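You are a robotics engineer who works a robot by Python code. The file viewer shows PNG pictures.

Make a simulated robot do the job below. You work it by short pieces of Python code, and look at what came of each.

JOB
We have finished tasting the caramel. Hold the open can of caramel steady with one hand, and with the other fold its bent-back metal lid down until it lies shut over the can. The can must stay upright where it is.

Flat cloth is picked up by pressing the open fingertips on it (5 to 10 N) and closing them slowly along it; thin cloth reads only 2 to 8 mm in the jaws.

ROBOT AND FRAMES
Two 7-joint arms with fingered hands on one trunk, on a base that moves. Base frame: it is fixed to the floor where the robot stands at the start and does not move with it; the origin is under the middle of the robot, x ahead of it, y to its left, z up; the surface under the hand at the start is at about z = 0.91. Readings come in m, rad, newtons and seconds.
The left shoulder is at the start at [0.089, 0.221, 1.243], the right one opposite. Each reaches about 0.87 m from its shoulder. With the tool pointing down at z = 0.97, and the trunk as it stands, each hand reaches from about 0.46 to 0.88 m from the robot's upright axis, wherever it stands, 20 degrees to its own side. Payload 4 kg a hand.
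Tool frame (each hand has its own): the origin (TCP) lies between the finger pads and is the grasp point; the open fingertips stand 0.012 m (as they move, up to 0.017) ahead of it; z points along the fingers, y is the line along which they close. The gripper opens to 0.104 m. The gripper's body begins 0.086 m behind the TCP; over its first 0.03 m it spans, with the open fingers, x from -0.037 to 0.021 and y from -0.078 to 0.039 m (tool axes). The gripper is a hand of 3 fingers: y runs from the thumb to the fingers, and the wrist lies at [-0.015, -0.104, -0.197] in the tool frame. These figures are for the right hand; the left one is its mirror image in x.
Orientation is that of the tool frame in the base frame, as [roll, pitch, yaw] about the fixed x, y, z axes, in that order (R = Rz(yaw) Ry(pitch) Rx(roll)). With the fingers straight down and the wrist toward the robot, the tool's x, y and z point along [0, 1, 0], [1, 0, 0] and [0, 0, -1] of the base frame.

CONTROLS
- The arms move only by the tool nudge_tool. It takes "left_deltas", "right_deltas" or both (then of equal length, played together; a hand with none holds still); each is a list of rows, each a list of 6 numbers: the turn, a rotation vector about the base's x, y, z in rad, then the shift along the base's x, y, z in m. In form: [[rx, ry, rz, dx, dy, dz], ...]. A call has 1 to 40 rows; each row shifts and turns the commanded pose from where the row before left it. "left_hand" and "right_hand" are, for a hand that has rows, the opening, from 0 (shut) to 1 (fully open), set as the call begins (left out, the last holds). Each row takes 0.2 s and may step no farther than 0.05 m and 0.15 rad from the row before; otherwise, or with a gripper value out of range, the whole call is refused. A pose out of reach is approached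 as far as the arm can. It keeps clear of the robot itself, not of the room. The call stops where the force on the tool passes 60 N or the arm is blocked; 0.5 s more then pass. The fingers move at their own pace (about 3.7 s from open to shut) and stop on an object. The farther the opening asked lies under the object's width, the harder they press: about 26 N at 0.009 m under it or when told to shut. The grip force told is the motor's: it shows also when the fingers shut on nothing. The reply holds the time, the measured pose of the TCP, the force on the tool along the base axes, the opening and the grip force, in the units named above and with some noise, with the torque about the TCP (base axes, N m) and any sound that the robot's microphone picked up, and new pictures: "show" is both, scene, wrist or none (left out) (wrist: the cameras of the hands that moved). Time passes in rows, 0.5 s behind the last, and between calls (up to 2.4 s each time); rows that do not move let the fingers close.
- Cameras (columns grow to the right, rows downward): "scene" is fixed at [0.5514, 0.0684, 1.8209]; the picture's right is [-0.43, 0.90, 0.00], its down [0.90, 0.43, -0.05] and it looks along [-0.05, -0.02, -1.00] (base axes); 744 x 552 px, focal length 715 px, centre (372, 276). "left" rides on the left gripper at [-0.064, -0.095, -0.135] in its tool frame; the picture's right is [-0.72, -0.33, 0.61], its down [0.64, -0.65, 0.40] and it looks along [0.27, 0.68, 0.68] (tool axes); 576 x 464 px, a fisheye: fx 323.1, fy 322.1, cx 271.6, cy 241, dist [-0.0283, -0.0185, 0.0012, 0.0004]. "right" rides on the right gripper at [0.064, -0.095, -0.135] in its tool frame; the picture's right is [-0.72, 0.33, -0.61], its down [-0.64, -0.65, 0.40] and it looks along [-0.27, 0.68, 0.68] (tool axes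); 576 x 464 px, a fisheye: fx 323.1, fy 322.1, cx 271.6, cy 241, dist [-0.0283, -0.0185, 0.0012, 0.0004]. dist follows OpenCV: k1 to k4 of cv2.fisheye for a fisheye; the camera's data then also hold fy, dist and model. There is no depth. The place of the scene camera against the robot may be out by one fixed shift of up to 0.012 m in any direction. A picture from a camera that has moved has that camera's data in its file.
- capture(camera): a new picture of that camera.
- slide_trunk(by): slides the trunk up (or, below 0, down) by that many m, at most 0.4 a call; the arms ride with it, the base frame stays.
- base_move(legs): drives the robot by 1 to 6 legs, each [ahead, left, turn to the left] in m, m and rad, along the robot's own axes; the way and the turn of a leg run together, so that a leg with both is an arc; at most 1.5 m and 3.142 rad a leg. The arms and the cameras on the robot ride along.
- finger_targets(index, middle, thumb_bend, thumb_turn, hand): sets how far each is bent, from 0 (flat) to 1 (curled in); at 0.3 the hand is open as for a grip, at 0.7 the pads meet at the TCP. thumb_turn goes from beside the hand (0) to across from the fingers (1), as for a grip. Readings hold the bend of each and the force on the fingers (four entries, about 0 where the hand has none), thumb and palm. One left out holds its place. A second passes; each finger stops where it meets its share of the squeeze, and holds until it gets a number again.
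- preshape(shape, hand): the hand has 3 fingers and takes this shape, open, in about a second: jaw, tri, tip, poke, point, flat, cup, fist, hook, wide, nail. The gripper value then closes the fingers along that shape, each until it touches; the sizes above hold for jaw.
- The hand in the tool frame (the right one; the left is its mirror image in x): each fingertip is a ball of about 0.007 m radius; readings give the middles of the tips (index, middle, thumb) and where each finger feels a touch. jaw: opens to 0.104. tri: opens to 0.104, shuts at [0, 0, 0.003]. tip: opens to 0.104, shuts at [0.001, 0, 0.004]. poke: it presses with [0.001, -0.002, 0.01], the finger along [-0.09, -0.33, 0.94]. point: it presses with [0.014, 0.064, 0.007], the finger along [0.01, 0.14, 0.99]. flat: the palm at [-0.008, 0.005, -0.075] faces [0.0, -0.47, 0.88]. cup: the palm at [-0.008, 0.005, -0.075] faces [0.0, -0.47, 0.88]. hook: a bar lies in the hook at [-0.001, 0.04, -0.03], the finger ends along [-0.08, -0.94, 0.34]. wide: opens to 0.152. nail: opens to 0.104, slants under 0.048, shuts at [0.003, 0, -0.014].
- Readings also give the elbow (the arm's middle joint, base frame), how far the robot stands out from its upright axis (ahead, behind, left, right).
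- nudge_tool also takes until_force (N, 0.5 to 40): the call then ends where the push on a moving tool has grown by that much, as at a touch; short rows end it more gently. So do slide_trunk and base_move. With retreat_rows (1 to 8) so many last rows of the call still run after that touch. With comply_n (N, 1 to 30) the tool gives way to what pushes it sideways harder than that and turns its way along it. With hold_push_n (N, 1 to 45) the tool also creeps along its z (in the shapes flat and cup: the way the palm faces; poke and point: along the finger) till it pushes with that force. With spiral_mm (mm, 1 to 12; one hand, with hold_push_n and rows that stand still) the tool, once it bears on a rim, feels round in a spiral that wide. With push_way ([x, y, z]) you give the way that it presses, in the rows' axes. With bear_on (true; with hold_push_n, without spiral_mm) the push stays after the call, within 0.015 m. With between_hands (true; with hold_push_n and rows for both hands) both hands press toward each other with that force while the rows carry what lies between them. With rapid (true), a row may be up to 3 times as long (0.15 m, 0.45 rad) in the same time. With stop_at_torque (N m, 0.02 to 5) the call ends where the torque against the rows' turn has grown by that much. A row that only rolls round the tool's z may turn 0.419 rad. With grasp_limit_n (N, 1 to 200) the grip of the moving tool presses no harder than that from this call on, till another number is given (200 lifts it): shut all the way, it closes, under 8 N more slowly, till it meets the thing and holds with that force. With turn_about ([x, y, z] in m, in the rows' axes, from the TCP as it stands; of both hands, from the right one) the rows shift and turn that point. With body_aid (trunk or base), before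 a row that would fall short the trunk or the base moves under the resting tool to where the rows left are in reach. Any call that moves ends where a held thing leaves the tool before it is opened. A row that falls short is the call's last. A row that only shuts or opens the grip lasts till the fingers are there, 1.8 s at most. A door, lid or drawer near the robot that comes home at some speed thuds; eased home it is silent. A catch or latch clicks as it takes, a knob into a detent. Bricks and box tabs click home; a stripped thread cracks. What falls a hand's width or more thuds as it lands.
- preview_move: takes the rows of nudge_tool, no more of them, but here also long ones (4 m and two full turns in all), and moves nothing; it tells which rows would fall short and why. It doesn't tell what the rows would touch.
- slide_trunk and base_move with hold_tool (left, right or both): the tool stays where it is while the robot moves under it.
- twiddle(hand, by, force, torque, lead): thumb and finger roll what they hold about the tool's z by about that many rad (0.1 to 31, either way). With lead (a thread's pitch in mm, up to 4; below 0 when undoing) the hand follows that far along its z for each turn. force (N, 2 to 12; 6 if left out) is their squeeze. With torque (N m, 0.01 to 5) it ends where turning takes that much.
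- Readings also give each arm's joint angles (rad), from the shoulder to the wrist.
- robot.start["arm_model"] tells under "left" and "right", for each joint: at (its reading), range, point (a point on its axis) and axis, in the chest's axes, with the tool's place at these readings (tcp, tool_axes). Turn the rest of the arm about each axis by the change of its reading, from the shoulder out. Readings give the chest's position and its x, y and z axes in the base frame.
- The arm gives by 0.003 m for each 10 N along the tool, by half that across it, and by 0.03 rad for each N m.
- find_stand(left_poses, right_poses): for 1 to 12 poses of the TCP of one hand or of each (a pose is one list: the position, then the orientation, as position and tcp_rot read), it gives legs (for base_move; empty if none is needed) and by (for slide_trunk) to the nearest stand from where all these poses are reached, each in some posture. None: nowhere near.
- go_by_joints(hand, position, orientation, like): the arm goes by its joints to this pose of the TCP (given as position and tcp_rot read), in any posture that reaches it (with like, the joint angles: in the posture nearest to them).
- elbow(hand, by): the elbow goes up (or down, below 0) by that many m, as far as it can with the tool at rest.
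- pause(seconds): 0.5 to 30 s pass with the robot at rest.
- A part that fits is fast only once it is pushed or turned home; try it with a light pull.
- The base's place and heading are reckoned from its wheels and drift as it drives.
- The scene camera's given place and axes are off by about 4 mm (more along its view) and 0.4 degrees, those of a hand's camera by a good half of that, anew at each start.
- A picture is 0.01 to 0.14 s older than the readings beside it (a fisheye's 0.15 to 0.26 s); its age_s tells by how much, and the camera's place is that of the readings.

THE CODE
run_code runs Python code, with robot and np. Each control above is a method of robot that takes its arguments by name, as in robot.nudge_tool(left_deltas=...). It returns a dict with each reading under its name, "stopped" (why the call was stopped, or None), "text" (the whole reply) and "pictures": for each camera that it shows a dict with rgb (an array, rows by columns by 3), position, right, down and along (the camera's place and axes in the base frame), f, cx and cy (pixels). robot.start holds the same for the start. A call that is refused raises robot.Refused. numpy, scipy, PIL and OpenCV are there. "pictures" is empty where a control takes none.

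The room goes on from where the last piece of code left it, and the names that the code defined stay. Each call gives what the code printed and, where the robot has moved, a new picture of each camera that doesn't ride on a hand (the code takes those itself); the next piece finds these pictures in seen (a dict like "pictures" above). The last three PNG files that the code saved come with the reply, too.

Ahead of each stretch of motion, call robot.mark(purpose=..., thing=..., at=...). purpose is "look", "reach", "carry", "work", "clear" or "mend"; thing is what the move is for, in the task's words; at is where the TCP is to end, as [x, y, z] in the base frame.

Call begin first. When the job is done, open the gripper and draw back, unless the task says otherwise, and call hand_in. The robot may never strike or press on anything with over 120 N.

Request:
begin()

```text
The code runs in /workdir/runs/start0.
time_s: 0.0
left_position: [0.5675, 0.2316, 1.2359]
left_tcp_rot: [-3.14, 0.0, 1.57]
left_wrist_force: [0.2, -0.7, -0.6]
left_wrist_torque: [0.01, 0.0, 0.05]
left_opening: 0.1038
left_gripper_force: 0.0
left_shape: jaw
left_bend: [0.3, 0.3, 0.3, 0.97]
left_finger forces: [0.0, 0.0, 0.0, 0.1, 0.0, 0.0]
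left_fingertips: [[-0.0054, 0.0581, 0.0025], [0.0115, 0.0582, 0.0042], [-0.0004, -0.0589, 0.0014]]
left_joint angles: [1.182, 1.157, -0.469, 1.915, 1.225, -1.759, 0.834]
left_elbow: [0.3058, 0.4599, 1.2576]
right_position: [0.5966, -0.1404, 1.2786]
right_tcp_rot: [-3.14, 0.0, 1.57]
right_wrist_force: [0.3, 0.3, 0.8]
right_wrist_torque: [-0.01, -0.06, 0.01]
right_opening: 0.1038
right_gripper_force: 0.1
right_shape: jaw
right_bend: [0.3, 0.3, 0.3, 0.97]
right_finger forces: [0.0, 0.0, 0.0, 0.0, 0.1, 0.1]
right_fingertips: [[0.0065, 0.058, 0.0026], [-0.0115, 0.0594, 0.0038], [-0.0001, -0.0596, 0.002]]
right_joint angles: [1.576, 1.033, -0.838, 1.723, -1.848, 1.696, -2.178]
right_elbow: [0.345, -0.3987, 1.3274]
trunk travel left (down, up): [-0.645, 0.295]
robot x, y, heading: [0.0048, -0.0002, -0.0]
stands out: [0.672, 0.344, 0.541, 0.477]
chest position: [0.0036, 0.0007, 1.2298]
chest axes: [[1.0, 0.0, -0.0028], [0.0, 1.0, -0.0004], [0.0028, 0.0004, 1.0]]
at 0 s; pictures: scene
```

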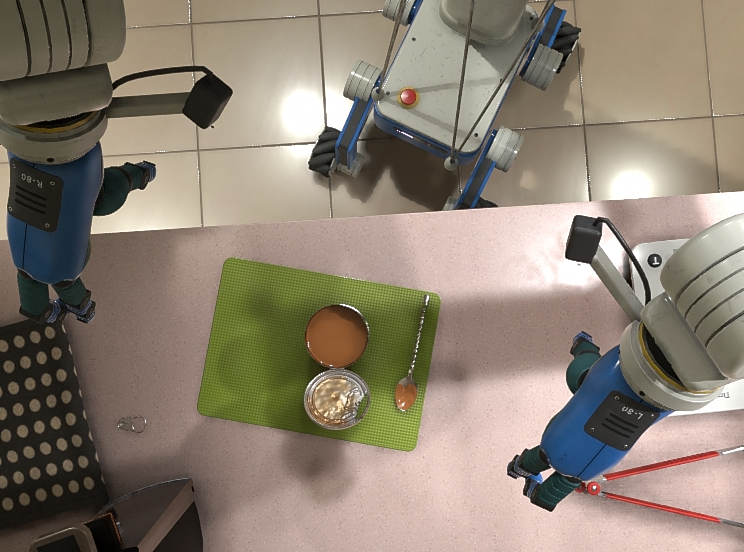

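```python
from PIL import Image
import cv2, json
print(robot.start.keys())
P={}
for c in ['scene','left','right']:
    r=robot.capture(camera=c)
    p=r['pictures'][c]; P[c]=p
    print(c,{k:v for k,v in p.items() if k!='rgb'})
    Image.fromarray(p['rgb']).save(c+'.png')
im=Image.fromarray(P['scene']['rgb']).crop((260,280,460,450)).resize((1200,1020),Image.BICUBIC); im.save('crop.png')
print(robot.start['arm_model'])
```

```text
dict_keys(['stopped', 'text', 'time_s', 'left_position', 'left_tcp_rot', 'left_wrist_force', 'left_wrist_torque', 'left_opening', 'left_gripper_force', 'left_shape', 'left_bend', 'left_finger forces', 'left_fingertips', 'left_joint angles', 'left_elbow', 'right_position', 'right_tcp_rot', 'right_wrist_force', 'right_wrist_torque', 'right_opening', 'right_gripper_force', 'right_shape', 'right_bend', 'right_finger forces', 'right_fingertips', 'right_joint angles', 'right_elbow', 'trunk travel left (down, up)', 'robot x, y, heading', 'stands out', 'chest position', 'chest axes', 'pictures', 'arm_model'])
scene {'position': array([0.5514, 0.0684, 1.8209]), 'right': array([-0.4326,  0.9016,  0.    ]), 'down': array([ 0.9003,  0.432 , -0.0527]), 'along': array([-0.0475, -0.0228, -0.9986]), 'f': 715.3, 'cx': 372.0, 'cy': 276.0, 'age_s': 0.111}
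left {'position': array([0.4731, 0.1661, 1.3719]), 'right': array([-0.3264, -0.7195, -0.6129]), 'down': array([-0.6544,  0.64  , -0.4028]), 'along': array([ 0.6822,  0.2696, -0.6797]), 'f': 323.1, 'cx': 271.6, 'cy': 241.0, 'fy': 322.1, 'dist': array([-0.0283, -0.0185,  0.0012,  0.0004]), 'model': 'fisheye', 'age_s': 0.179}
right {'position': array([ 0.5011, -0.0764,  1.412 ]), 'right': array([ 0.3265, -0.7194,  0.6131]), 'down': array([-0.6545, -0.64  , -0.4025]), 'along': array([ 0.6819, -0.2698, -0.6798]), 'f': 323.1, 'cx': 271.6, 'cy': 241.0, 'fy': 322.1, 'dist': array([-0.0283, -0.0185,  0.0012,  0.0004]), 'model': 'fisheye', 'age_s': 0.237}
{'left': {'at': [1.18124, 1.15698, -0.46914, 1.91428, 1.22505, -1.76016, 0.83462], 'range': [[-1.15192, 2.96706], [-0.40143, 2.56563], [-2.56563, 2.56563], [0.03491, 2.51327], [-2.86234, 2.86234], [-2.00713, 2.00713], [-3.00197, 3.00197]], 'point': [[0.0665, 0.1545, 0.0011], [0.0856, 0.2207, 0.0134], [0.1438, 0.2971, 0.0123], [0.2991, 0.4607, 0.0269], [0.3649, 0.4037, 0.0886], [0.4543, 0.2453, 0.208], [0.4876, 0.2453, 0.1642]], 'axis': [[0.0008, -0.9552, -0.2959], [0.3773, -0.2737, 0.8847], [-0.6057, -0.7956, 0.0122], [0.4543, -0.3584, -0.8156], [-0.4111, 0.7279, -0.5488], [-0.5897, -0.6714, -0.4489], [-0.6054, -0.0004, 0.7959]], 'slides': [False, False, False, False, False, False, False], 'tcp': [0.5597, 0.2303, 0.0112], 'tool_axes': [[-0.0001, 1.0, 0.0004], [1.0, 0.0001, 0.0045], [0.0045, 0.0004, -1.0]]}, 'right': {'at': [1.57533, 1.03358, -0.83828, 1.72351, -1.8483, 1.69646, -2.17835], 'range': [[-1.15192, 2.96706], [-0.40143, 2.56563], [-2.56563, 2.56563], [0.03491, 2.51327], [-2.86234, 2.86234], [-2.00713, 2.00713], [-3.00197, 3.00197]], 'point': [[0.0665, -0.1555, 0.001], [0.0872, -0.2193, 0.0209], [0.1584, -0.2806, 0.0404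], [0.3395, -0.4019, 0.1002], [0.4021, -0.3342, 0.1538], [0.4837, -0.157, 0.2502], [0.517, -0.1569, 0.2064]], 'axis': [[-0.0008, -0.9555, 0.2952], [0.0072, -0.2952, -0.9554], [0.7422, -0.6387, 0.2029], [-0.4535, -0.2557, 0.8538], [0.3748, 0.8144, 0.443], [-0.6534, 0.571, -0.497], [0.6055, 0.0003, -0.7958]], 'slides': [False, False, False, False, False, False, False], 'tcp': [0.589, -0.1418, 0.0534], 'tool_axes': [[0.0, 1.0, 0.0003], [1.0, 0.0, 0.0047], [0.0047, 0.0003, -1.0]]}}
at 0 s; pictures: left.png, right.png, crop.png
```

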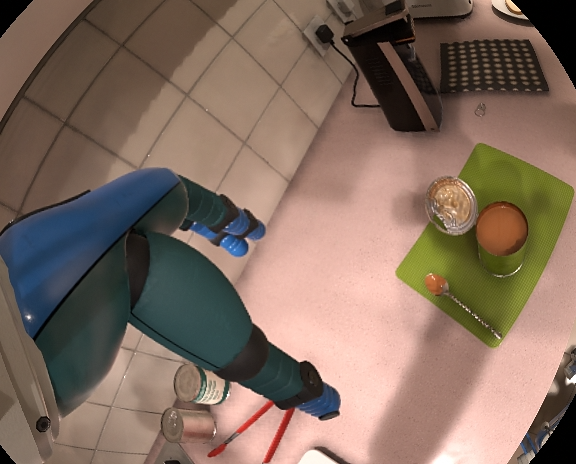

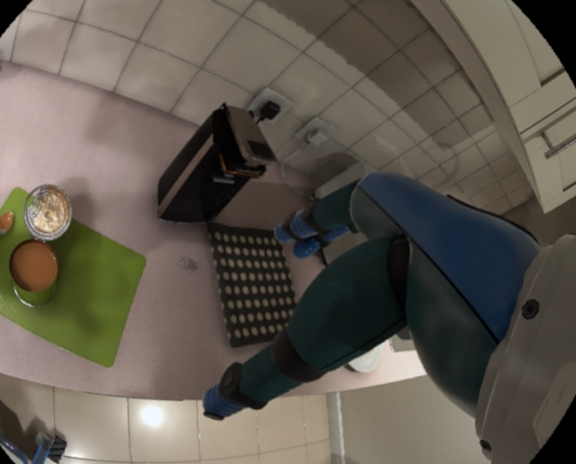

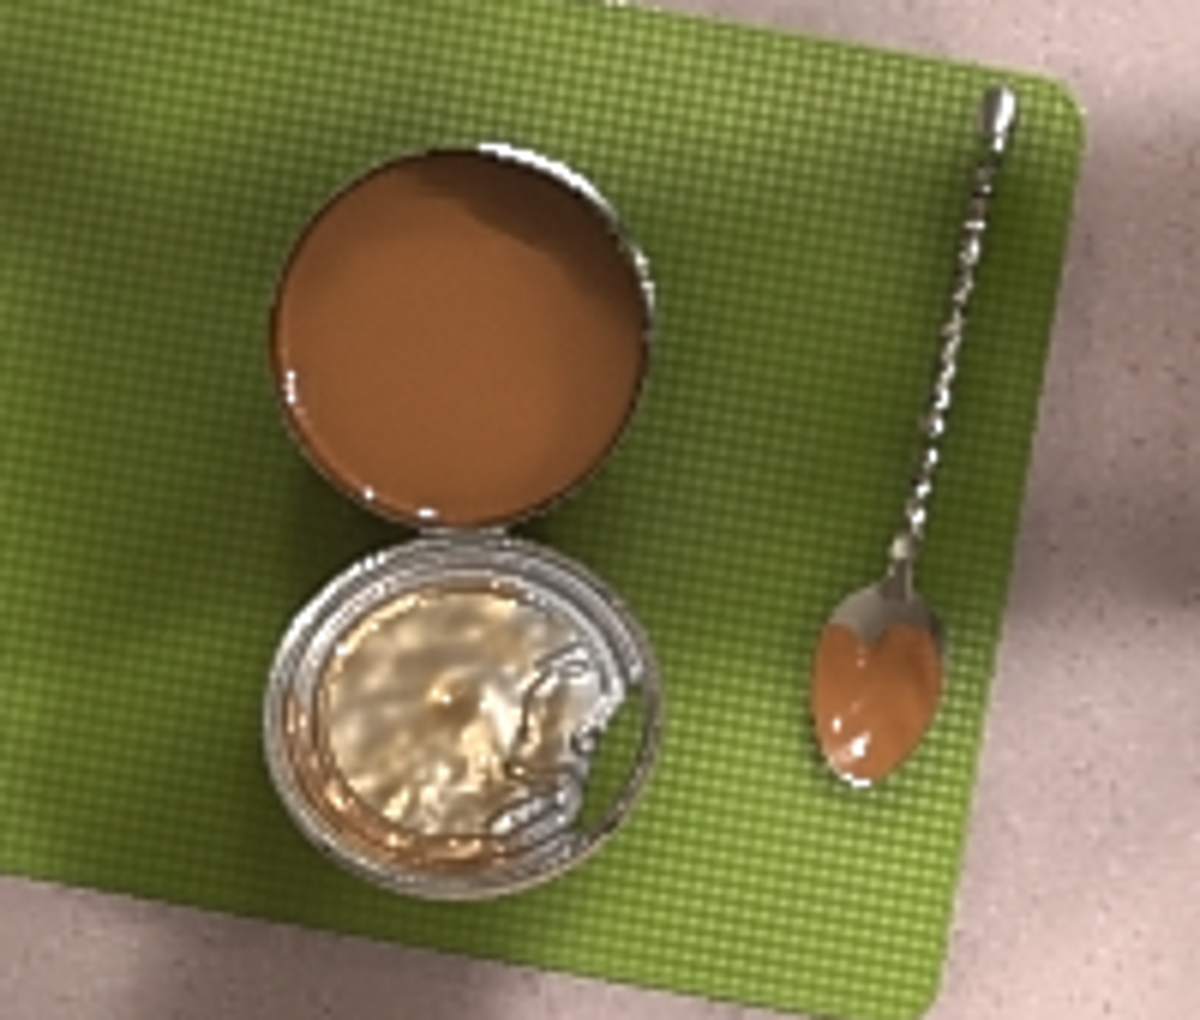

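```python
Image.fromarray(P['left']['rgb']).crop((410,160,550,300)).resize((1120,1120),Image.BICUBIC).save('cl.png')
Image.fromarray(P['right']['rgb']).crop((0,175,140,315)).resize((1120,1120),Image.BICUBIC).save('cr.png')
```

```text
at 0 s; pictures: cl.png, cr.png
```

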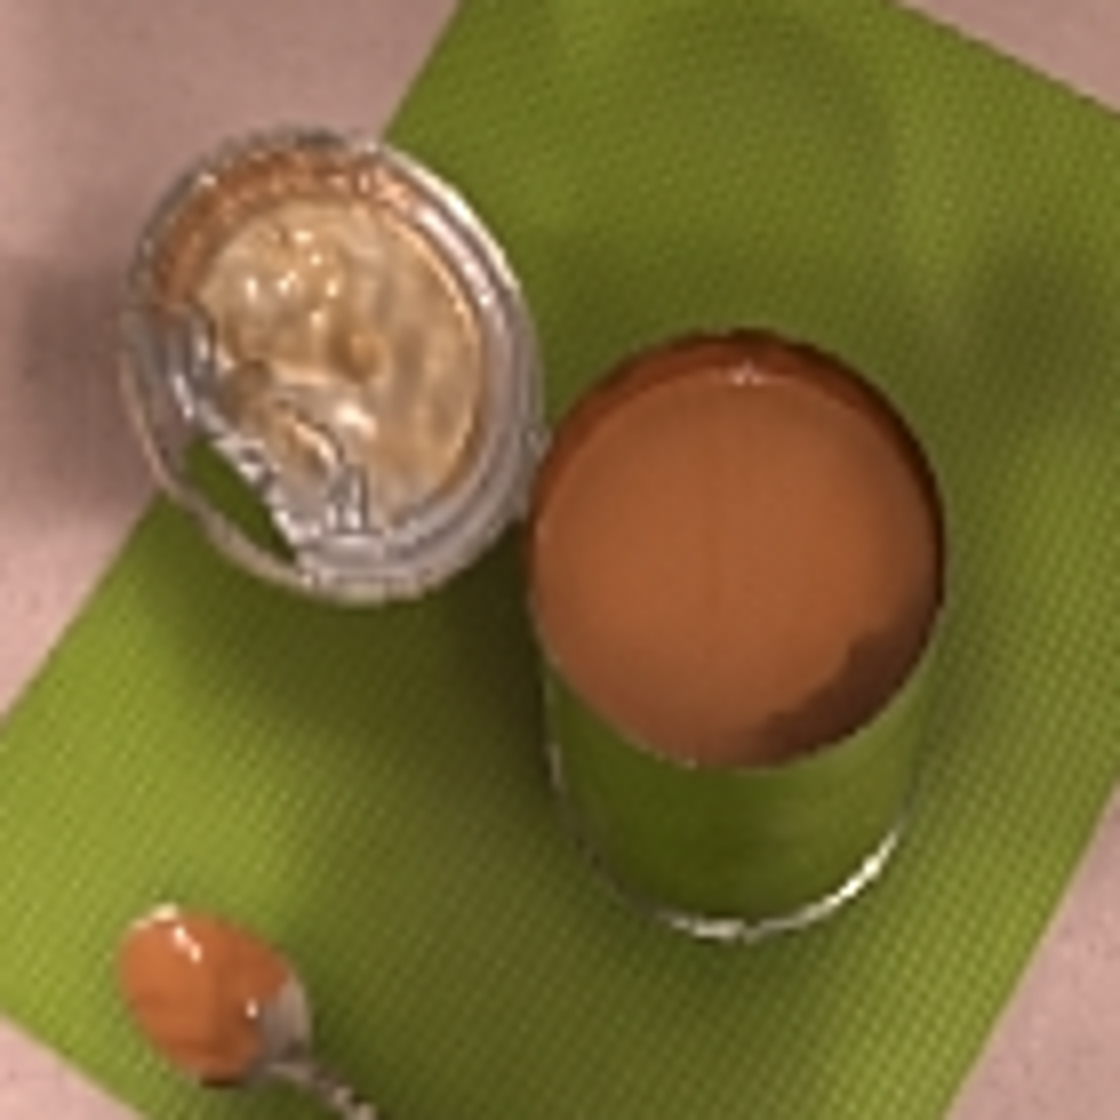

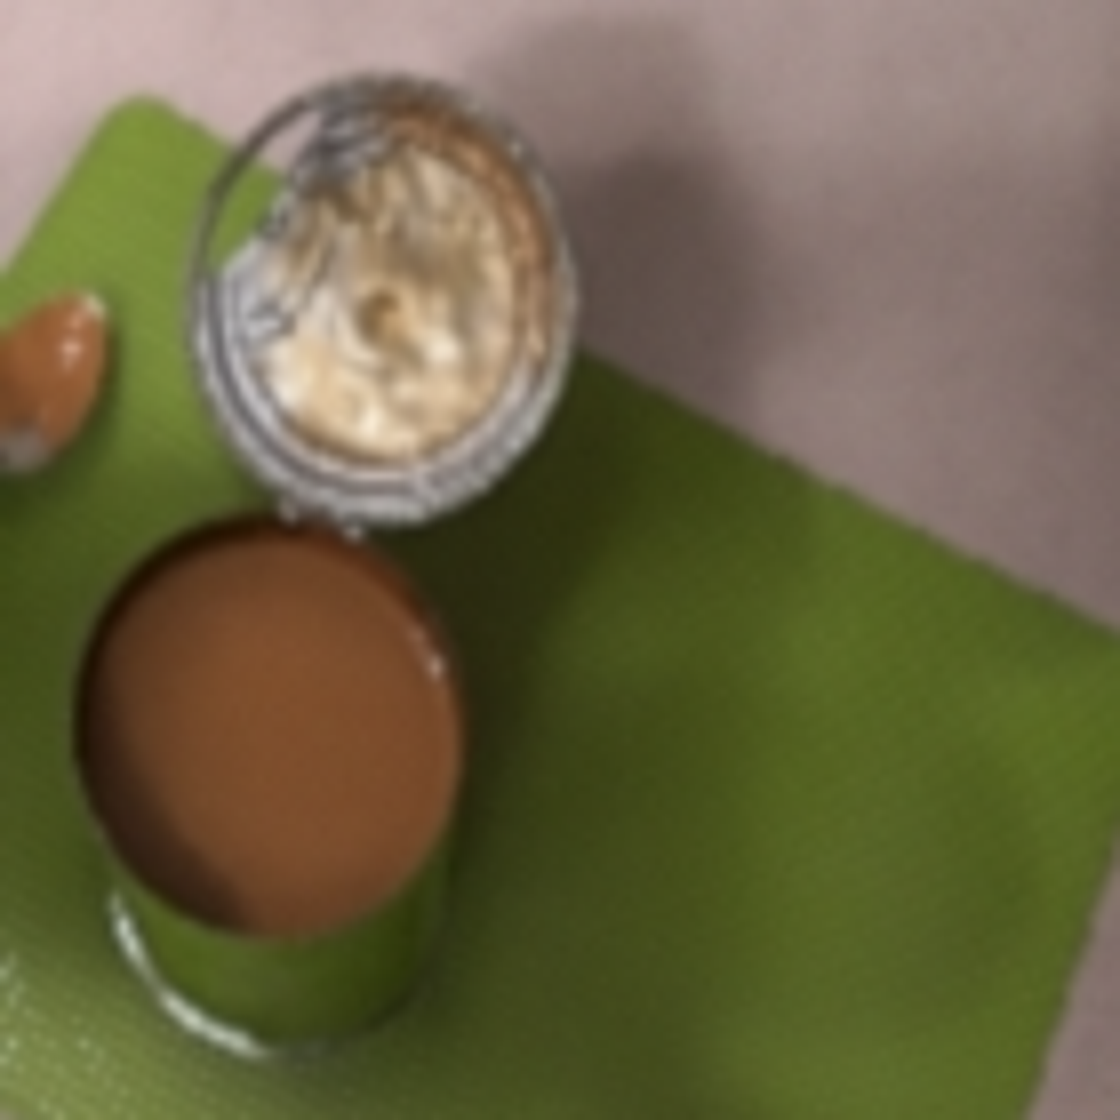

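```python
from scipy.optimize import least_squares
from scipy.spatial.transform import Rotation as Rot
def ray(p,uv):
    uv=np.atleast_2d(np.array(uv,float))
    if p.get('model')=='fisheye':
        K=np.array([[p['f'],0,p['cx']],[0,p['fy'],p['cy']],[0,0,1]])
        n=cv2.fisheye.undistortPoints(uv[None],K,np.array(p['dist']))[0]
    else:
        n=(uv-[p['cx'],p['cy']])/p['f']
    d=n[:,:1]*p['right']+n[:,1:]*p['down']+p['along']
    return d/np.linalg.norm(d,axis=1,keepdims=True)
def proj(p,X):
    X=np.atleast_2d(X)-p['position']
    c=np.stack([X@p['right'],X@p['down'],X@p['along']],1)
    if p.get('model')=='fisheye':
        r=np.hypot(c[:,0],c[:,1]); th=np.arctan2(r,c[:,2]); k=p['dist']
        td=th*(1+k[0]*th**2+k[1]*th**4+k[2]*th**6+k[3]*th**8)
        return np.stack([p['cx']+p['f']*td*c[:,0]/r,p['cy']+p['fy']*td*c[:,1]/r],1)
    return np.stack([p['cx']+p['f']*c[:,0]/c[:,2],p['cy']+p['f']*c[:,1]/c[:,2]],1)
def onz(p,uv,z):
    d=ray(p,uv); return p['position']+d*((z-p['position'][2])/d[:,2:3])
def tri(obs):
    A=np.zeros((3,3));b=np.zeros(3)
    for p,uv in obs:
        d=ray(p,uv)[0]; M=np.eye(3)-np.outer(d,d); A+=M;b+=M@p['position']
    X=np.linalg.solve(A,b); return X,[np.round(proj(p,X)[0]-uv,1) for p,uv in obs]
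cv={'scene':((260,280),6),'left':((410,160),8),'right':((0,175),8)}
def U(c,pts): return np.array(pts)/cv[c][1]+cv[c][0]
rim={'scene':[(463,146),(654,320),(270,340),(463,528),(600,200),(330,205),(330,472),(595,470)],
'left':[(735,330),(947,550),(735,770),(527,560),(880,385),(590,400),(880,712),(590,712)],
'right':[(265,512),(73,720),(275,940),(465,740),(130,570),(410,585),(130,875),(410,878)]}
lid={'scene':[(463,533),(265,715),(662,715),(463,900),(322,588),(605,588),(322,845),(605,845)],
'left':[(310,128),(120,340),(370,605),(545,420),(170,185),(460,190),(180,505),(490,545)],
'right':[(385,70),(190,300),(385,527),(580,300),(250,130),(520,135),(245,462),(520,465)]}
bot={'left':[(720,938),(850,895),(905,820),(620,900),(555,770)],'right':[(112,900),(165,1005),(265,1055),(380,1025)]}
def cres(obs,c,n,r,cams=None):
    out=[]
    for k,pts in obs.items():
        if cams and k not in cams: continue
        p=P[k]; d=ray(p,U(k,pts)); t=((c-p['position'])@n)/(d@n)
        out+=list(np.linalg.norm(p['position']+d*t[:,None]-c,axis=1)-r)
    return np.array(out)
Z=np.array([0,0,1.])
for cams in [None,['left','right']]:
    s=least_squares(lambda x:cres(rim,x[:3],Z,x[3],cams),[.6,.04,1,.037]);print('rim',s.x.round(4),np.abs(s.fun).max()); rx=s.x
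    f=lambda x:np.array([np.sin(x[4])*np.cos(x[5]),np.sin(x[4])*np.sin(x[5]),np.cos(x[4])])
    s=least_squares(lambda x:cres(lid,x[:3],f(x),x[3],cams),[.66,.07,1.01,.037,-.4,.45]);print('lid',s.x.round(4),np.degrees(s.x[4:]),np.abs(s.fun).max())
    print(np.degrees(np.arctan2(s.x[1]-rx[1],s.x[0]-rx[0])),np.linalg.norm(s.x[:2]-rx[:2]))
    s=least_squares(lambda x:cres(bot,x[:3],Z,rx[3],cams),[.6,.04,.91]);print('bot',s.x.round(4),np.abs(s.fun).max())
print(tri([(P['left'],(397,272)),(P['right'],(17,187)),(P['scene'],(414,449))]))
print(tri([(P['left'],(481,143)),(P['right'],(146,258)),(P['scene'],(199,413))]))
print(onz(P['scene'],[(226,258),(440,293),(414,451),(197,414),(427,296),(404,410),(0,240),(744,191),(190,480),(60,320),(640,245)],0.912))
```

```text
rim [0.5985 0.0393 0.9994 0.0366] 0.008251004241193668
lid [ 0.6594  0.0705  1.0207  0.0373 -0.5375  0.4077] [-30.79394505  23.35769664] 0.00843765338519216
27.11518880197925 0.06845930755923438
bot [0.604  0.0383 0.9077] 0.0033510261554618517
rim [0.6048 0.037  0.9902 0.0372] 0.0029492029784923893
lid [ 0.6679  0.0693  1.0097  0.0384 -0.5989  0.3145] [-34.31260509  18.01796019] 0.003378927373999377
27.092074196287086 0.07086074462207485
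bot [0.6043 0.0381 0.9091] 0.0029058761413086193
(array([0.68768584, 0.18256997, 0.92509518]), [array([2.6, 2.3]), array([-3.2, -1.7]), array([-6.5,  4.1])])
(array([ 0.7577862 , -0.07555919,  0.93001168]), [array([1.5, 0.6]), array([-2.8, -1.6]), array([-4.4,  1.2])])
[[ 0.56793495 -0.1300054   0.912     ]
 [ 0.49028712  0.13492096  0.912     ]
 [ 0.68381358  0.19045205  0.912     ]
 [ 0.76045743 -0.07579141  0.912     ]
 [ 0.50087768  0.1216609   0.912     ]
 [ 0.64315209  0.15714088  0.912     ]
 [ 0.67201612 -0.4001547   0.912     ]
 [ 0.20384351  0.42996084  0.912     ]
 [ 0.83773747 -0.04726944  0.912     ]
 [ 0.72973546 -0.28495394  0.912     ]
 [ 0.32461292  0.33868317  0.912     ]]
at 0 s; pictures: none, as the robot has not moved
```

```python
import copy
P0=copy.deepcopy(P)
def adj(p,e):
    q=dict(p); R=Rot.from_rotvec(e[3:6]).as_matrix()
    q['position']=p['position']+e[:3]
    for k in ['right','down','along']: q[k]=R@p[k]
    return q
# point features (crop coordinates)
feat=[{'scene':(445,700),'left':(358,352),'right':(385,320)},   # lid centre boss
      {'scene':(858,785),'left':(145,912),'right':(98,297)}]   # spoon tip
def model(x):
    c=x[:3]; r=x[3]; zb=x[4]; ph=x[5]; al=x[6]; rl=x[7]; dl=x[8]; hz=x[9]
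    u=np.array([np.cos(ph),np.sin(ph),0]); h=c+u*r+Z*hz
    e=u*np.cos(al)+Z*np.sin(al); n=-u*np.sin(al)+Z*np.cos(al)
    return c,r,zb,u,h,e,n,h+e*dl,rl
def res(x):
    for i,k in enumerate(['scene','left','right']): P[k]=adj(P0[k],x[10+6*i:16+6*i])
    c,r,zb,u,h,e,n,lc,rl=model(x)
    o=[cres(rim,c,Z,r)/.0006,cres(lid,lc,n,rl)/.0006,cres(bot,np.array([c[0],c[1],zb]),Z,r)/.001]
    for f_ in feat:
        X,e_=tri([(P[k],U(k,v)) for k,v in f_.items()])
        o.append(np.concatenate([proj(P[k],X)[0]-U(k,v) for k,v in f_.items()])/.8)
    o+= [x[10:13]/.008,x[13:16]/.005,x[16:19]/.002,x[19:22]/.004,x[22:25]/.002,x[25:28]/.004,[(zb-.913)/.004,x[9]/.002]]
    return np.concatenate(o)
x0=np.r_[.604,.038,.99,.037,.91,.46,.55,.037,.037,0,np.zeros(18)]
s=least_squares(res,x0,x_scale=.01,loss='soft_l1'); x=s.x; res(x)
print(x[:10].round(4),np.degrees(x[5:7]));print(x[10:].reshape(3,6).round(4)); print(s.fun.round(1))
print(np.sqrt(np.diag(np.linalg.inv(s.jac.T@s.jac)))[:10].round(4))
c,r,zb,u,h,e,n,lc,rl=model(x); v=np.cross(Z,u)
def circ(c,a,b,r,N=90):
    t=np.linspace(0,2*np.pi,N)[:,None]; return c+r*(np.cos(t)*a+np.sin(t)*b)
def overlay(p,curves,box,sc):
    im=np.array(Image.fromarray(p['rgb']).crop(box).resize((int((box[2]-box[0])*sc),int((box[3]-box[1])*sc)),Image.BICUBIC))
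    for C in curves:
        for q in (proj(p,C)-box[:2])*sc:
            if np.all(np.abs(q)<1e4): cv2.circle(im,(int(q[0]),int(q[1])),1,(0,255,255),-1)
    return im
cs=[circ(c,u,v,r),circ(lc,e,v,rl),circ(np.r_[c[:2],zb],u,v,r)]
Image.fromarray(np.hstack([overlay(P['scene'],cs,(270,295,410,435),4),overlay(P['left'],cs,(410,160,550,300),4),overlay(P['right'],cs,(0,175,140,315),4)])).save('ov.png')
```

```text
[ 6.030e-01  3.890e-02  9.946e-01  3.670e-02  9.131e-01  4.637e-01
  5.745e-01  3.780e-02  3.900e-02 -8.000e-04] [26.56979021 32.91452874]
[[ 0.0097 -0.0023  0.0042 -0.0026 -0.0015  0.0004]
 [-0.0005 -0.0013 -0.0025  0.0007  0.0024 -0.0013]
 [ 0.0001  0.0016  0.0017  0.0025 -0.0026  0.0006]]
[-0.1  0.1  1.1  0.1  0.6 -0.8 -0.2 -1.1  0.6 -0.4 -0.1 -0.4  1.3 -1.6
 -0.6  1.   0.  -0.6 -0.3  0.5 -0.  -0.4 -0.3  0.2 -0.1 -1.1 -0.9 -0.1
  0.4 -1.7 -1.7  0.5  0.   0.3  1.8  0.2  0.5  1.5  1.1  0.1  0.2 -1.6
  0.2 -0.8  1.  -1.3 -0.8  1.  -0.2 -0.3  0.2  0.9  1.   1.3  0.9 -0.1
 -0.3  0.9 -0.1  0.2 -0.1  0.6 -0.1 -1.7 -1.  -1.4  0.4 -0.4  0.   1.2
 -0.3  0.5 -0.5 -0.3  0.1 -0.3 -0.7 -1.3  0.2  0.6 -0.3  0.1  0.8  0.9
  0.6 -0.6  0.2  0.  -0.4]
[0.0023 0.0023 0.0034 0.0003 0.0037 0.0061 0.0224 0.0004 0.0007 0.0015]
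at 0 s; pictures: ov.png
```

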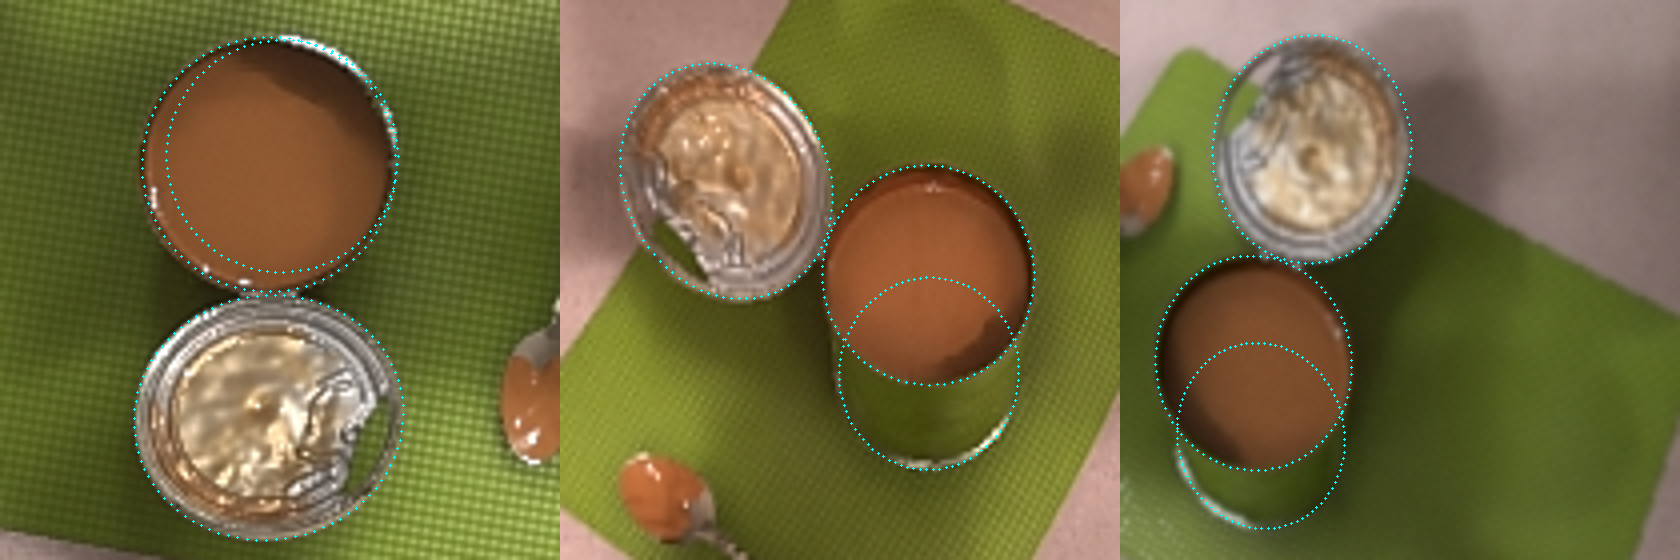

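```python
X0=x.copy(); CE={k:x[10+6*i:16+6*i] for i,k in enumerate(['scene','left','right'])}
last=robot.start
def pose(hand,rd=None):
    rd=rd or last
    return np.array(rd[hand+'_position']),Rot.from_euler('xyz',rd[hand+'_tcp_rot'])
def rows_from(ps,Rs):
    return [list(map(float,np.r_[(Rs[i+1]*Rs[i].inv()).as_rotvec(),ps[i+1]-ps[i]])) for i in range(len(ps)-1)]
def bez(pts,t):
    pts=[np.array(p) for p in pts]
    while len(pts)>1: pts=[a*(1-t)+b*t for a,b in zip(pts,pts[1:])]
    return pts[0]
def path(pts,R0,R1,N,rend=1.0):
    ts=np.linspace(0,1,N+1); sm=lambda t:t*t*(3-2*t)
    rv=(R1*R0.inv()).as_rotvec()
    return [bez(pts,sm(t)) for t in ts],[Rot.from_rotvec(rv*sm(min(1,t/rend)))*R0 for t in ts]
pit=np.radians(23)
zt=v*np.cos(pit)-Z*np.sin(pit); RR=Rot.from_matrix(np.stack([np.cross(u,zt),u,zt],1))
G=np.r_[c[:2],0.952]+0.003*v
pre=G-0.075*zt
p0,R0=pose('right')
ps,Rs=path([p0,pre-0.07*zt+0.02*Z,pre],R0,RR,16,0.9)
rowsR=rows_from(ps,Rs); a=np.array(rowsR)
print(G,pre,np.linalg.norm(a[:,:3],axis=1).max(),np.linalg.norm(a[:,3:],axis=1).max())
print(robot.preview_move(right_deltas=rowsR+[[0,0,0,*map(float,G-pre)]])['text'])
```

```text
[0.60164752 0.04153977 0.952     ] [ 0.6325273  -0.02020701  0.98130483] 0.12954850165442394 0.03506016531790629
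right hand would fall short: row 13, 14, 15, 16, 17 (row 13: joint 7 at its end (1 is at the shoulder); short by 0.004 m and 0.017 rad; another posture of the arm reaches the last pose; with body_aid the robot looks for a place from which the rows are in reach)
right fingertips at the last pose, as now bent (base frame): [[0.65, 0.071, 0.958], [0.653, 0.066, 0.942], [0.546, 0.016, 0.953]]
at 0 s; pictures: scene
```

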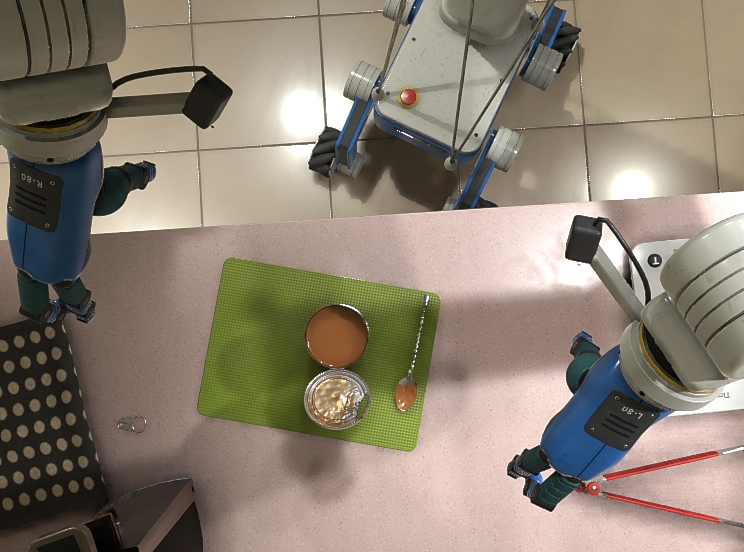

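```python
AM=robot.start['arm_model']
def fk(hand,q,rd=None):
    rd=rd or last; m=AM[hand]; R=np.eye(3); t=np.zeros(3); pts=[]
    for i in range(7):
        p=np.array(m['point'][i]); pts.append(R@p+t)
        Ri=Rot.from_rotvec(np.array(m['axis'][i])*(q[i]-m['at'][i])).as_matrix()
        t=R@(p-Ri@p)+t; R=R@Ri
    C=np.array(rd['chest axes']).T; cp=np.array(rd['chest position'])
    return C@(R@np.array(m['tcp'])+t)+cp, Rot.from_matrix(C@R@np.array(m['tool_axes']).T), np.array(pts)@C.T+cp
def ik(hand,p,R,q0,w=0.01):
    def f(q):
        a,b,_=fk(hand,q); return np.r_[(a-p)*5,(b*R.inv()).as_rotvec(),w*(q-q0)]
    return least_squares(f,q0).x
def gripR(az,pit,roll=0):
    az,pit=np.radians([az,pit]); f=np.array([np.cos(az),np.sin(az),0]); y=np.cross(f,Z); z=f*np.cos(pit)-Z*np.sin(pit)
    return Rot.from_matrix(np.stack([np.cross(y,z),y,z],1))*Rot.from_rotvec([0,0,np.radians(roll)]),f,z
for az,pt in [(116,23),(116,30),(105,23),(105,30),(95,23),(95,30),(85,23),(85,30),(75,25),(60,25)]:
    R1,f,z=gripR(az,pt); G=np.r_[c[:2],0.952]+0.003*f; pre=G-0.075*z
    ps,Rs=path([p0,pre-0.07*z+0.02*Z,pre],R0,R1,16,0.9)
    q=np.array(last['right_joint angles'])
    for a_,b_ in zip(ps+[G],Rs+[R1]): q=ik('right',a_,b_,q)
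    print(az,pt,q.round(2),fk('right',q)[2][3].round(2),robot.preview_move(right_deltas=rows_from(ps+[G],Rs+[R1]))['text'].split('\n')[0][:170])
```

```text
116 23 [ 0.69  0.45 -0.59  1.25 -1.3   0.86 -3.04] [ 0.3  -0.32  1.02] right hand would fall short: row 14, 15, 16, 17 (row 14: joint 7 at its end (1 is at the shoulder); short by 0.007 m and 0.035 rad; another posture of the arm reaches the
116 30 [ 0.72  0.5  -0.66  1.32 -1.4   0.83 -2.95] [ 0.31 -0.33  1.04] every row is in reach
105 23 [ 0.62  0.52 -0.66  1.45 -1.48  0.61 -2.77] [ 0.28 -0.35  1.02] every row is in reach
105 30 [ 0.68  0.58 -0.74  1.5  -1.63  0.6  -2.6 ] [ 0.3  -0.36  1.04] every row is in reach
95 23 [ 0.58  0.58 -0.74  1.59 -1.87  0.42 -2.3 ] [ 0.27 -0.36  1.02] every row is in reach
95 30 [ 0.64  0.62 -0.79  1.64 -2.07  0.5  -2.1 ] [ 0.28 -0.37  1.03] every row is in reach
85 23 [ 0.51  0.55 -0.73  1.71 -2.48  0.44 -1.72] [ 0.25 -0.36  1.  ] every row is in reach
85 30 [ 0.58  0.59 -0.77  1.74 -2.56  0.56 -1.64] [ 0.27 -0.37  1.02] every row is in reach
75 25 [ 0.47  0.51 -0.73  1.8  -2.94  0.6  -1.33] [ 0.24 -0.35  0.99] every row is in reach
60 25 [ 0.51  0.49 -0.88  1.86 -3.37  0.88 -0.84] [ 0.25 -0.34  0.99] right hand would fall short: row 11, 12, 13, 14, 15, 16, 17 (row 11: joint 5 at its end (1 is at the shoulder); short by 0.019 m and 0.087 rad; another posture of the arm
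at 0 s; pictures: scene
```

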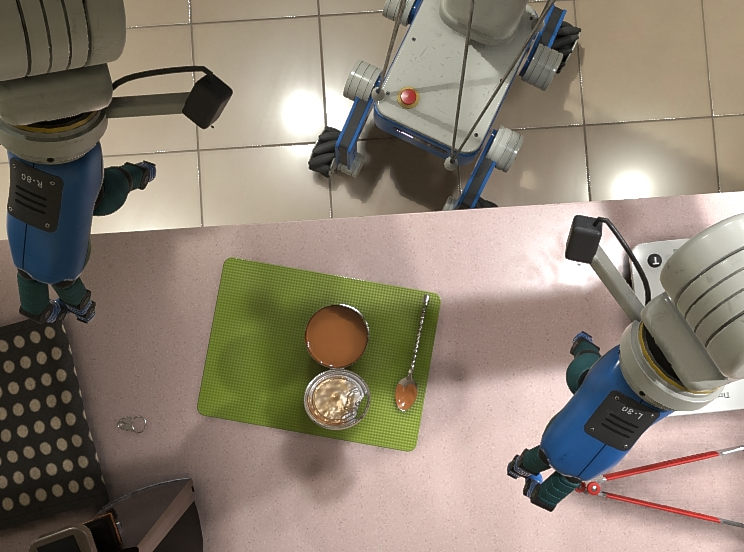

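```python
RR,fR,zR=gripR(107,26); G=np.r_[c[:2],0.951]+0.003*fR; pre=G-0.075*zR
ps,Rs=path([p0,pre-0.07*zR+0.02*Z,pre],R0,RR,16,0.9)
print(robot.preview_move(right_deltas=rows_from(ps+[G],Rs+[RR]))['text'])
pv=robot.preview_move(right_deltas=rows_from(ps+[G],Rs+[RR]))['text']
if pv.startswith('every row'):
    robot.mark(purpose='reach',thing='open can of caramel',at=[float(a) for a in G])
    last=robot.nudge_tool(right_deltas=rows_from(ps,Rs),right_hand=1.0)
    print(last['text'])
    Q={k:robot.capture(camera=k)['pictures'][k] for k in ['left','right']}
    for k in Q: Image.fromarray(overlay(Q[k],cs,(0,0,576,464),2)).save(k+'.png')
```

```text
every row is in reach
right fingertips at the last pose, as now bent (base frame): [[0.654, 0.063, 0.957], [0.657, 0.057, 0.941], [0.543, 0.026, 0.951]]
time_s: 4.3
left_position: [0.5673, 0.2315, 1.2359]
left_tcp_rot: [-3.14, 0.0, 1.57]
left_wrist_force: [0.2, -0.4, 0.1]
left_wrist_torque: [0.03, -0.03, 0.0]
left_opening: 0.1038
left_gripper_force: 0.1
left_shape: jaw
left_bend: [0.3, 0.3, 0.3, 0.97]
left_finger forces: [0.0, 0.1, 0.1, 0.1, 0.0, 0.1]
left_fingertips: [[-0.0054, 0.0581, 0.0025], [0.0115, 0.0582, 0.0042], [-0.0004, -0.0589, 0.0014]]
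left_joint angles: [1.182, 1.157, -0.469, 1.915, 1.225, -1.761, 0.834]
left_elbow: [0.3058, 0.4599, 1.2576]
right_position: [0.6213, -0.0249, 0.9866]
right_tcp_rot: [-3.136, -1.119, 1.861]
right_wrist_force: [-0.5, -0.5, 0.4]
right_wrist_torque: [-0.02, -0.01, -0.02]
right_opening: 0.1037
right_gripper_force: 0.1
right_shape: jaw
right_bend: [0.3, 0.3, 0.3, 0.97]
right_finger forces: [0.0, 0.0, 0.0, 0.0, 0.0, 0.0]
right_fingertips: [[0.0065, 0.058, 0.0026], [-0.0115, 0.0594, 0.0038], [-0.0001, -0.0596, 0.002]]
right_joint angles: [0.663, 0.67, -0.611, 1.452, -1.339, 0.738, -2.829]
right_elbow: [0.2883, -0.3879, 1.0482]
right joints allow a turn about the tool's z of: [2.269, 0.0]
trunk travel left (down, up): [-0.645, 0.295]
robot x, y, heading: [0.0048, -0.0002, -0.0]
stands out: [0.706, 0.344, 0.541, 0.466]
chest position: [0.0035, 0.0006, 1.2298]
chest axes: [[1.0, 0.0, -0.0027], [0.0, 1.0, -0.0003], [0.0027, 0.0003, 1.0]]
at 4 s; pictures: scene, left.png, right.png
```

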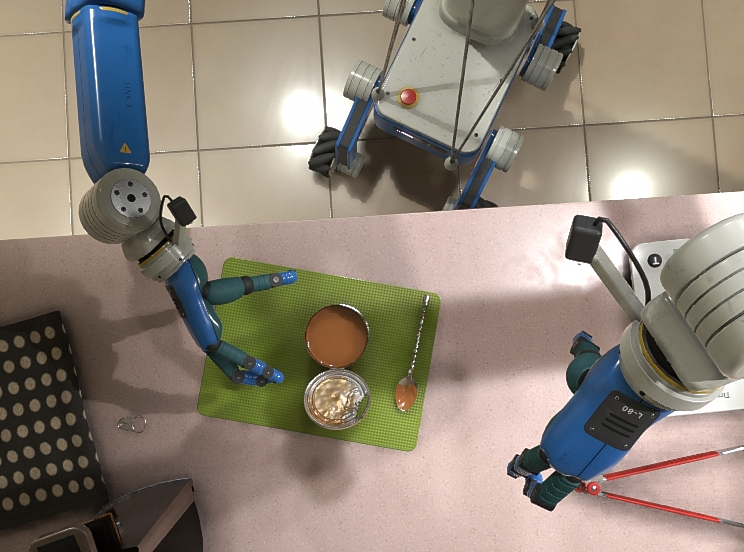

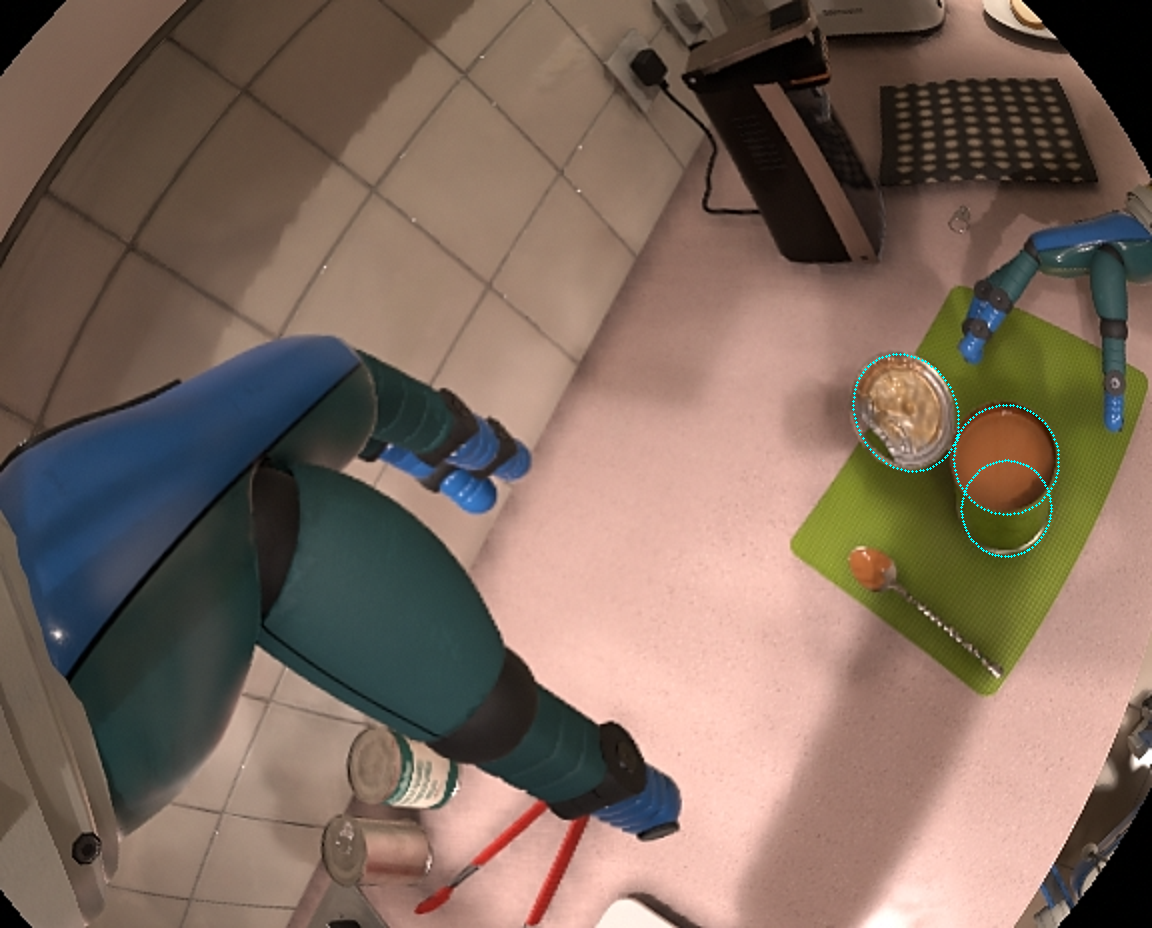

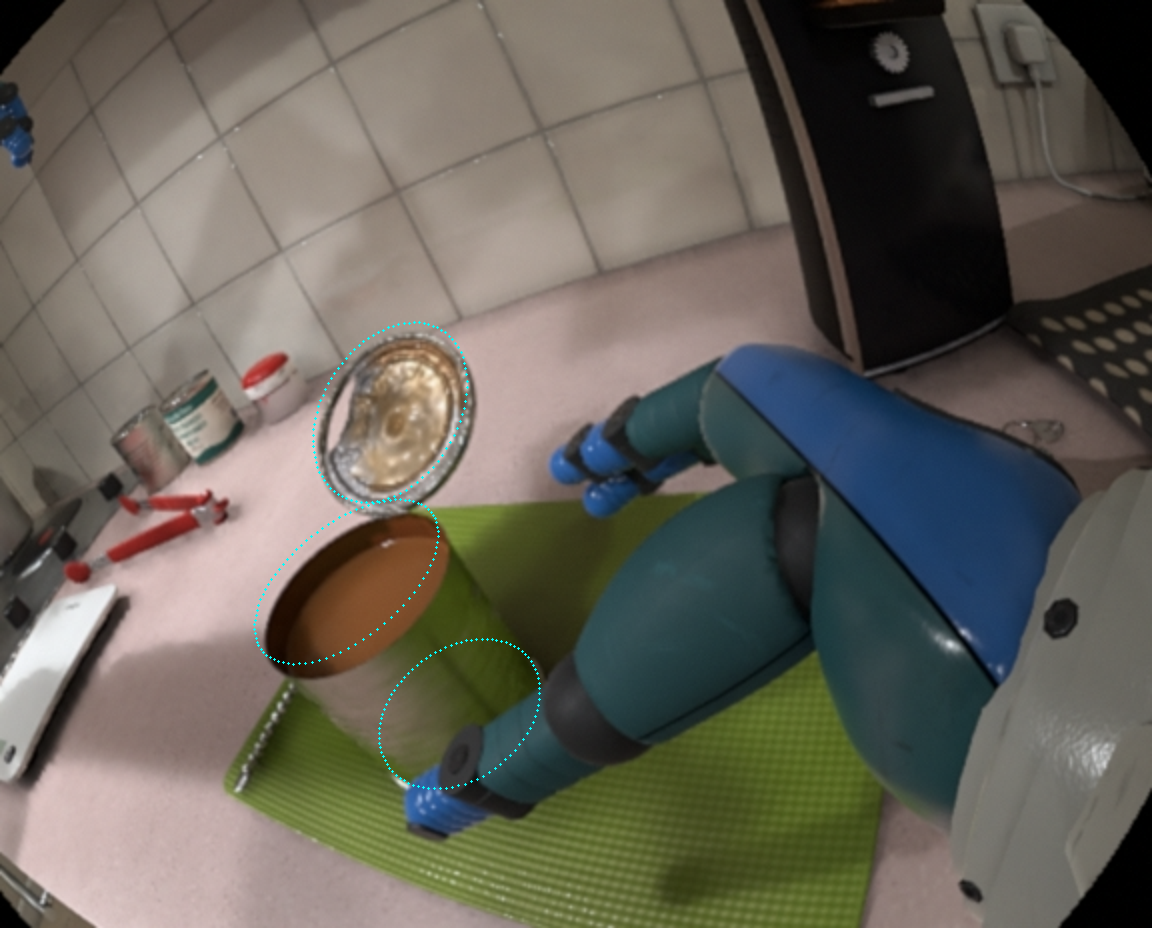

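```python
P0['r2']=Q['right']; P0['l2']=Q['left']; P0['s2']=seen['scene']
Image.fromarray(Q['right']['rgb']).crop((110,150,290,410)).resize((900,1300),Image.BICUBIC).save('cr.png'); cv['r2']=((110,150),5)
def tips(hand,rd=None):
    rd=rd or last; p,R=pose(hand,rd); return p+R.apply(rd[hand+'_fingertips'])
T=tips('right'); print(T)
def ball(p,X,r=.007):
    d=X-p['position']; d/=np.linalg.norm(d); a=np.cross(d,p['right']); a/=np.linalg.norm(a); return circ(X,a,np.cross(d,a),r,24)
ps_=adj(P0['s2'],CE['scene'])
Image.fromarray(overlay(ps_,cs+[ball(ps_,t) for t in T],(230,250,390,440),6)).save('crop.png')
```

```text
[[ 0.67529511 -0.00306784  0.99117111]
 [ 0.67856787 -0.00915786  0.97444984]
 [ 0.56376575 -0.04056242  0.9857824 ]]
at 4 s; pictures: cr.png, crop.png
```

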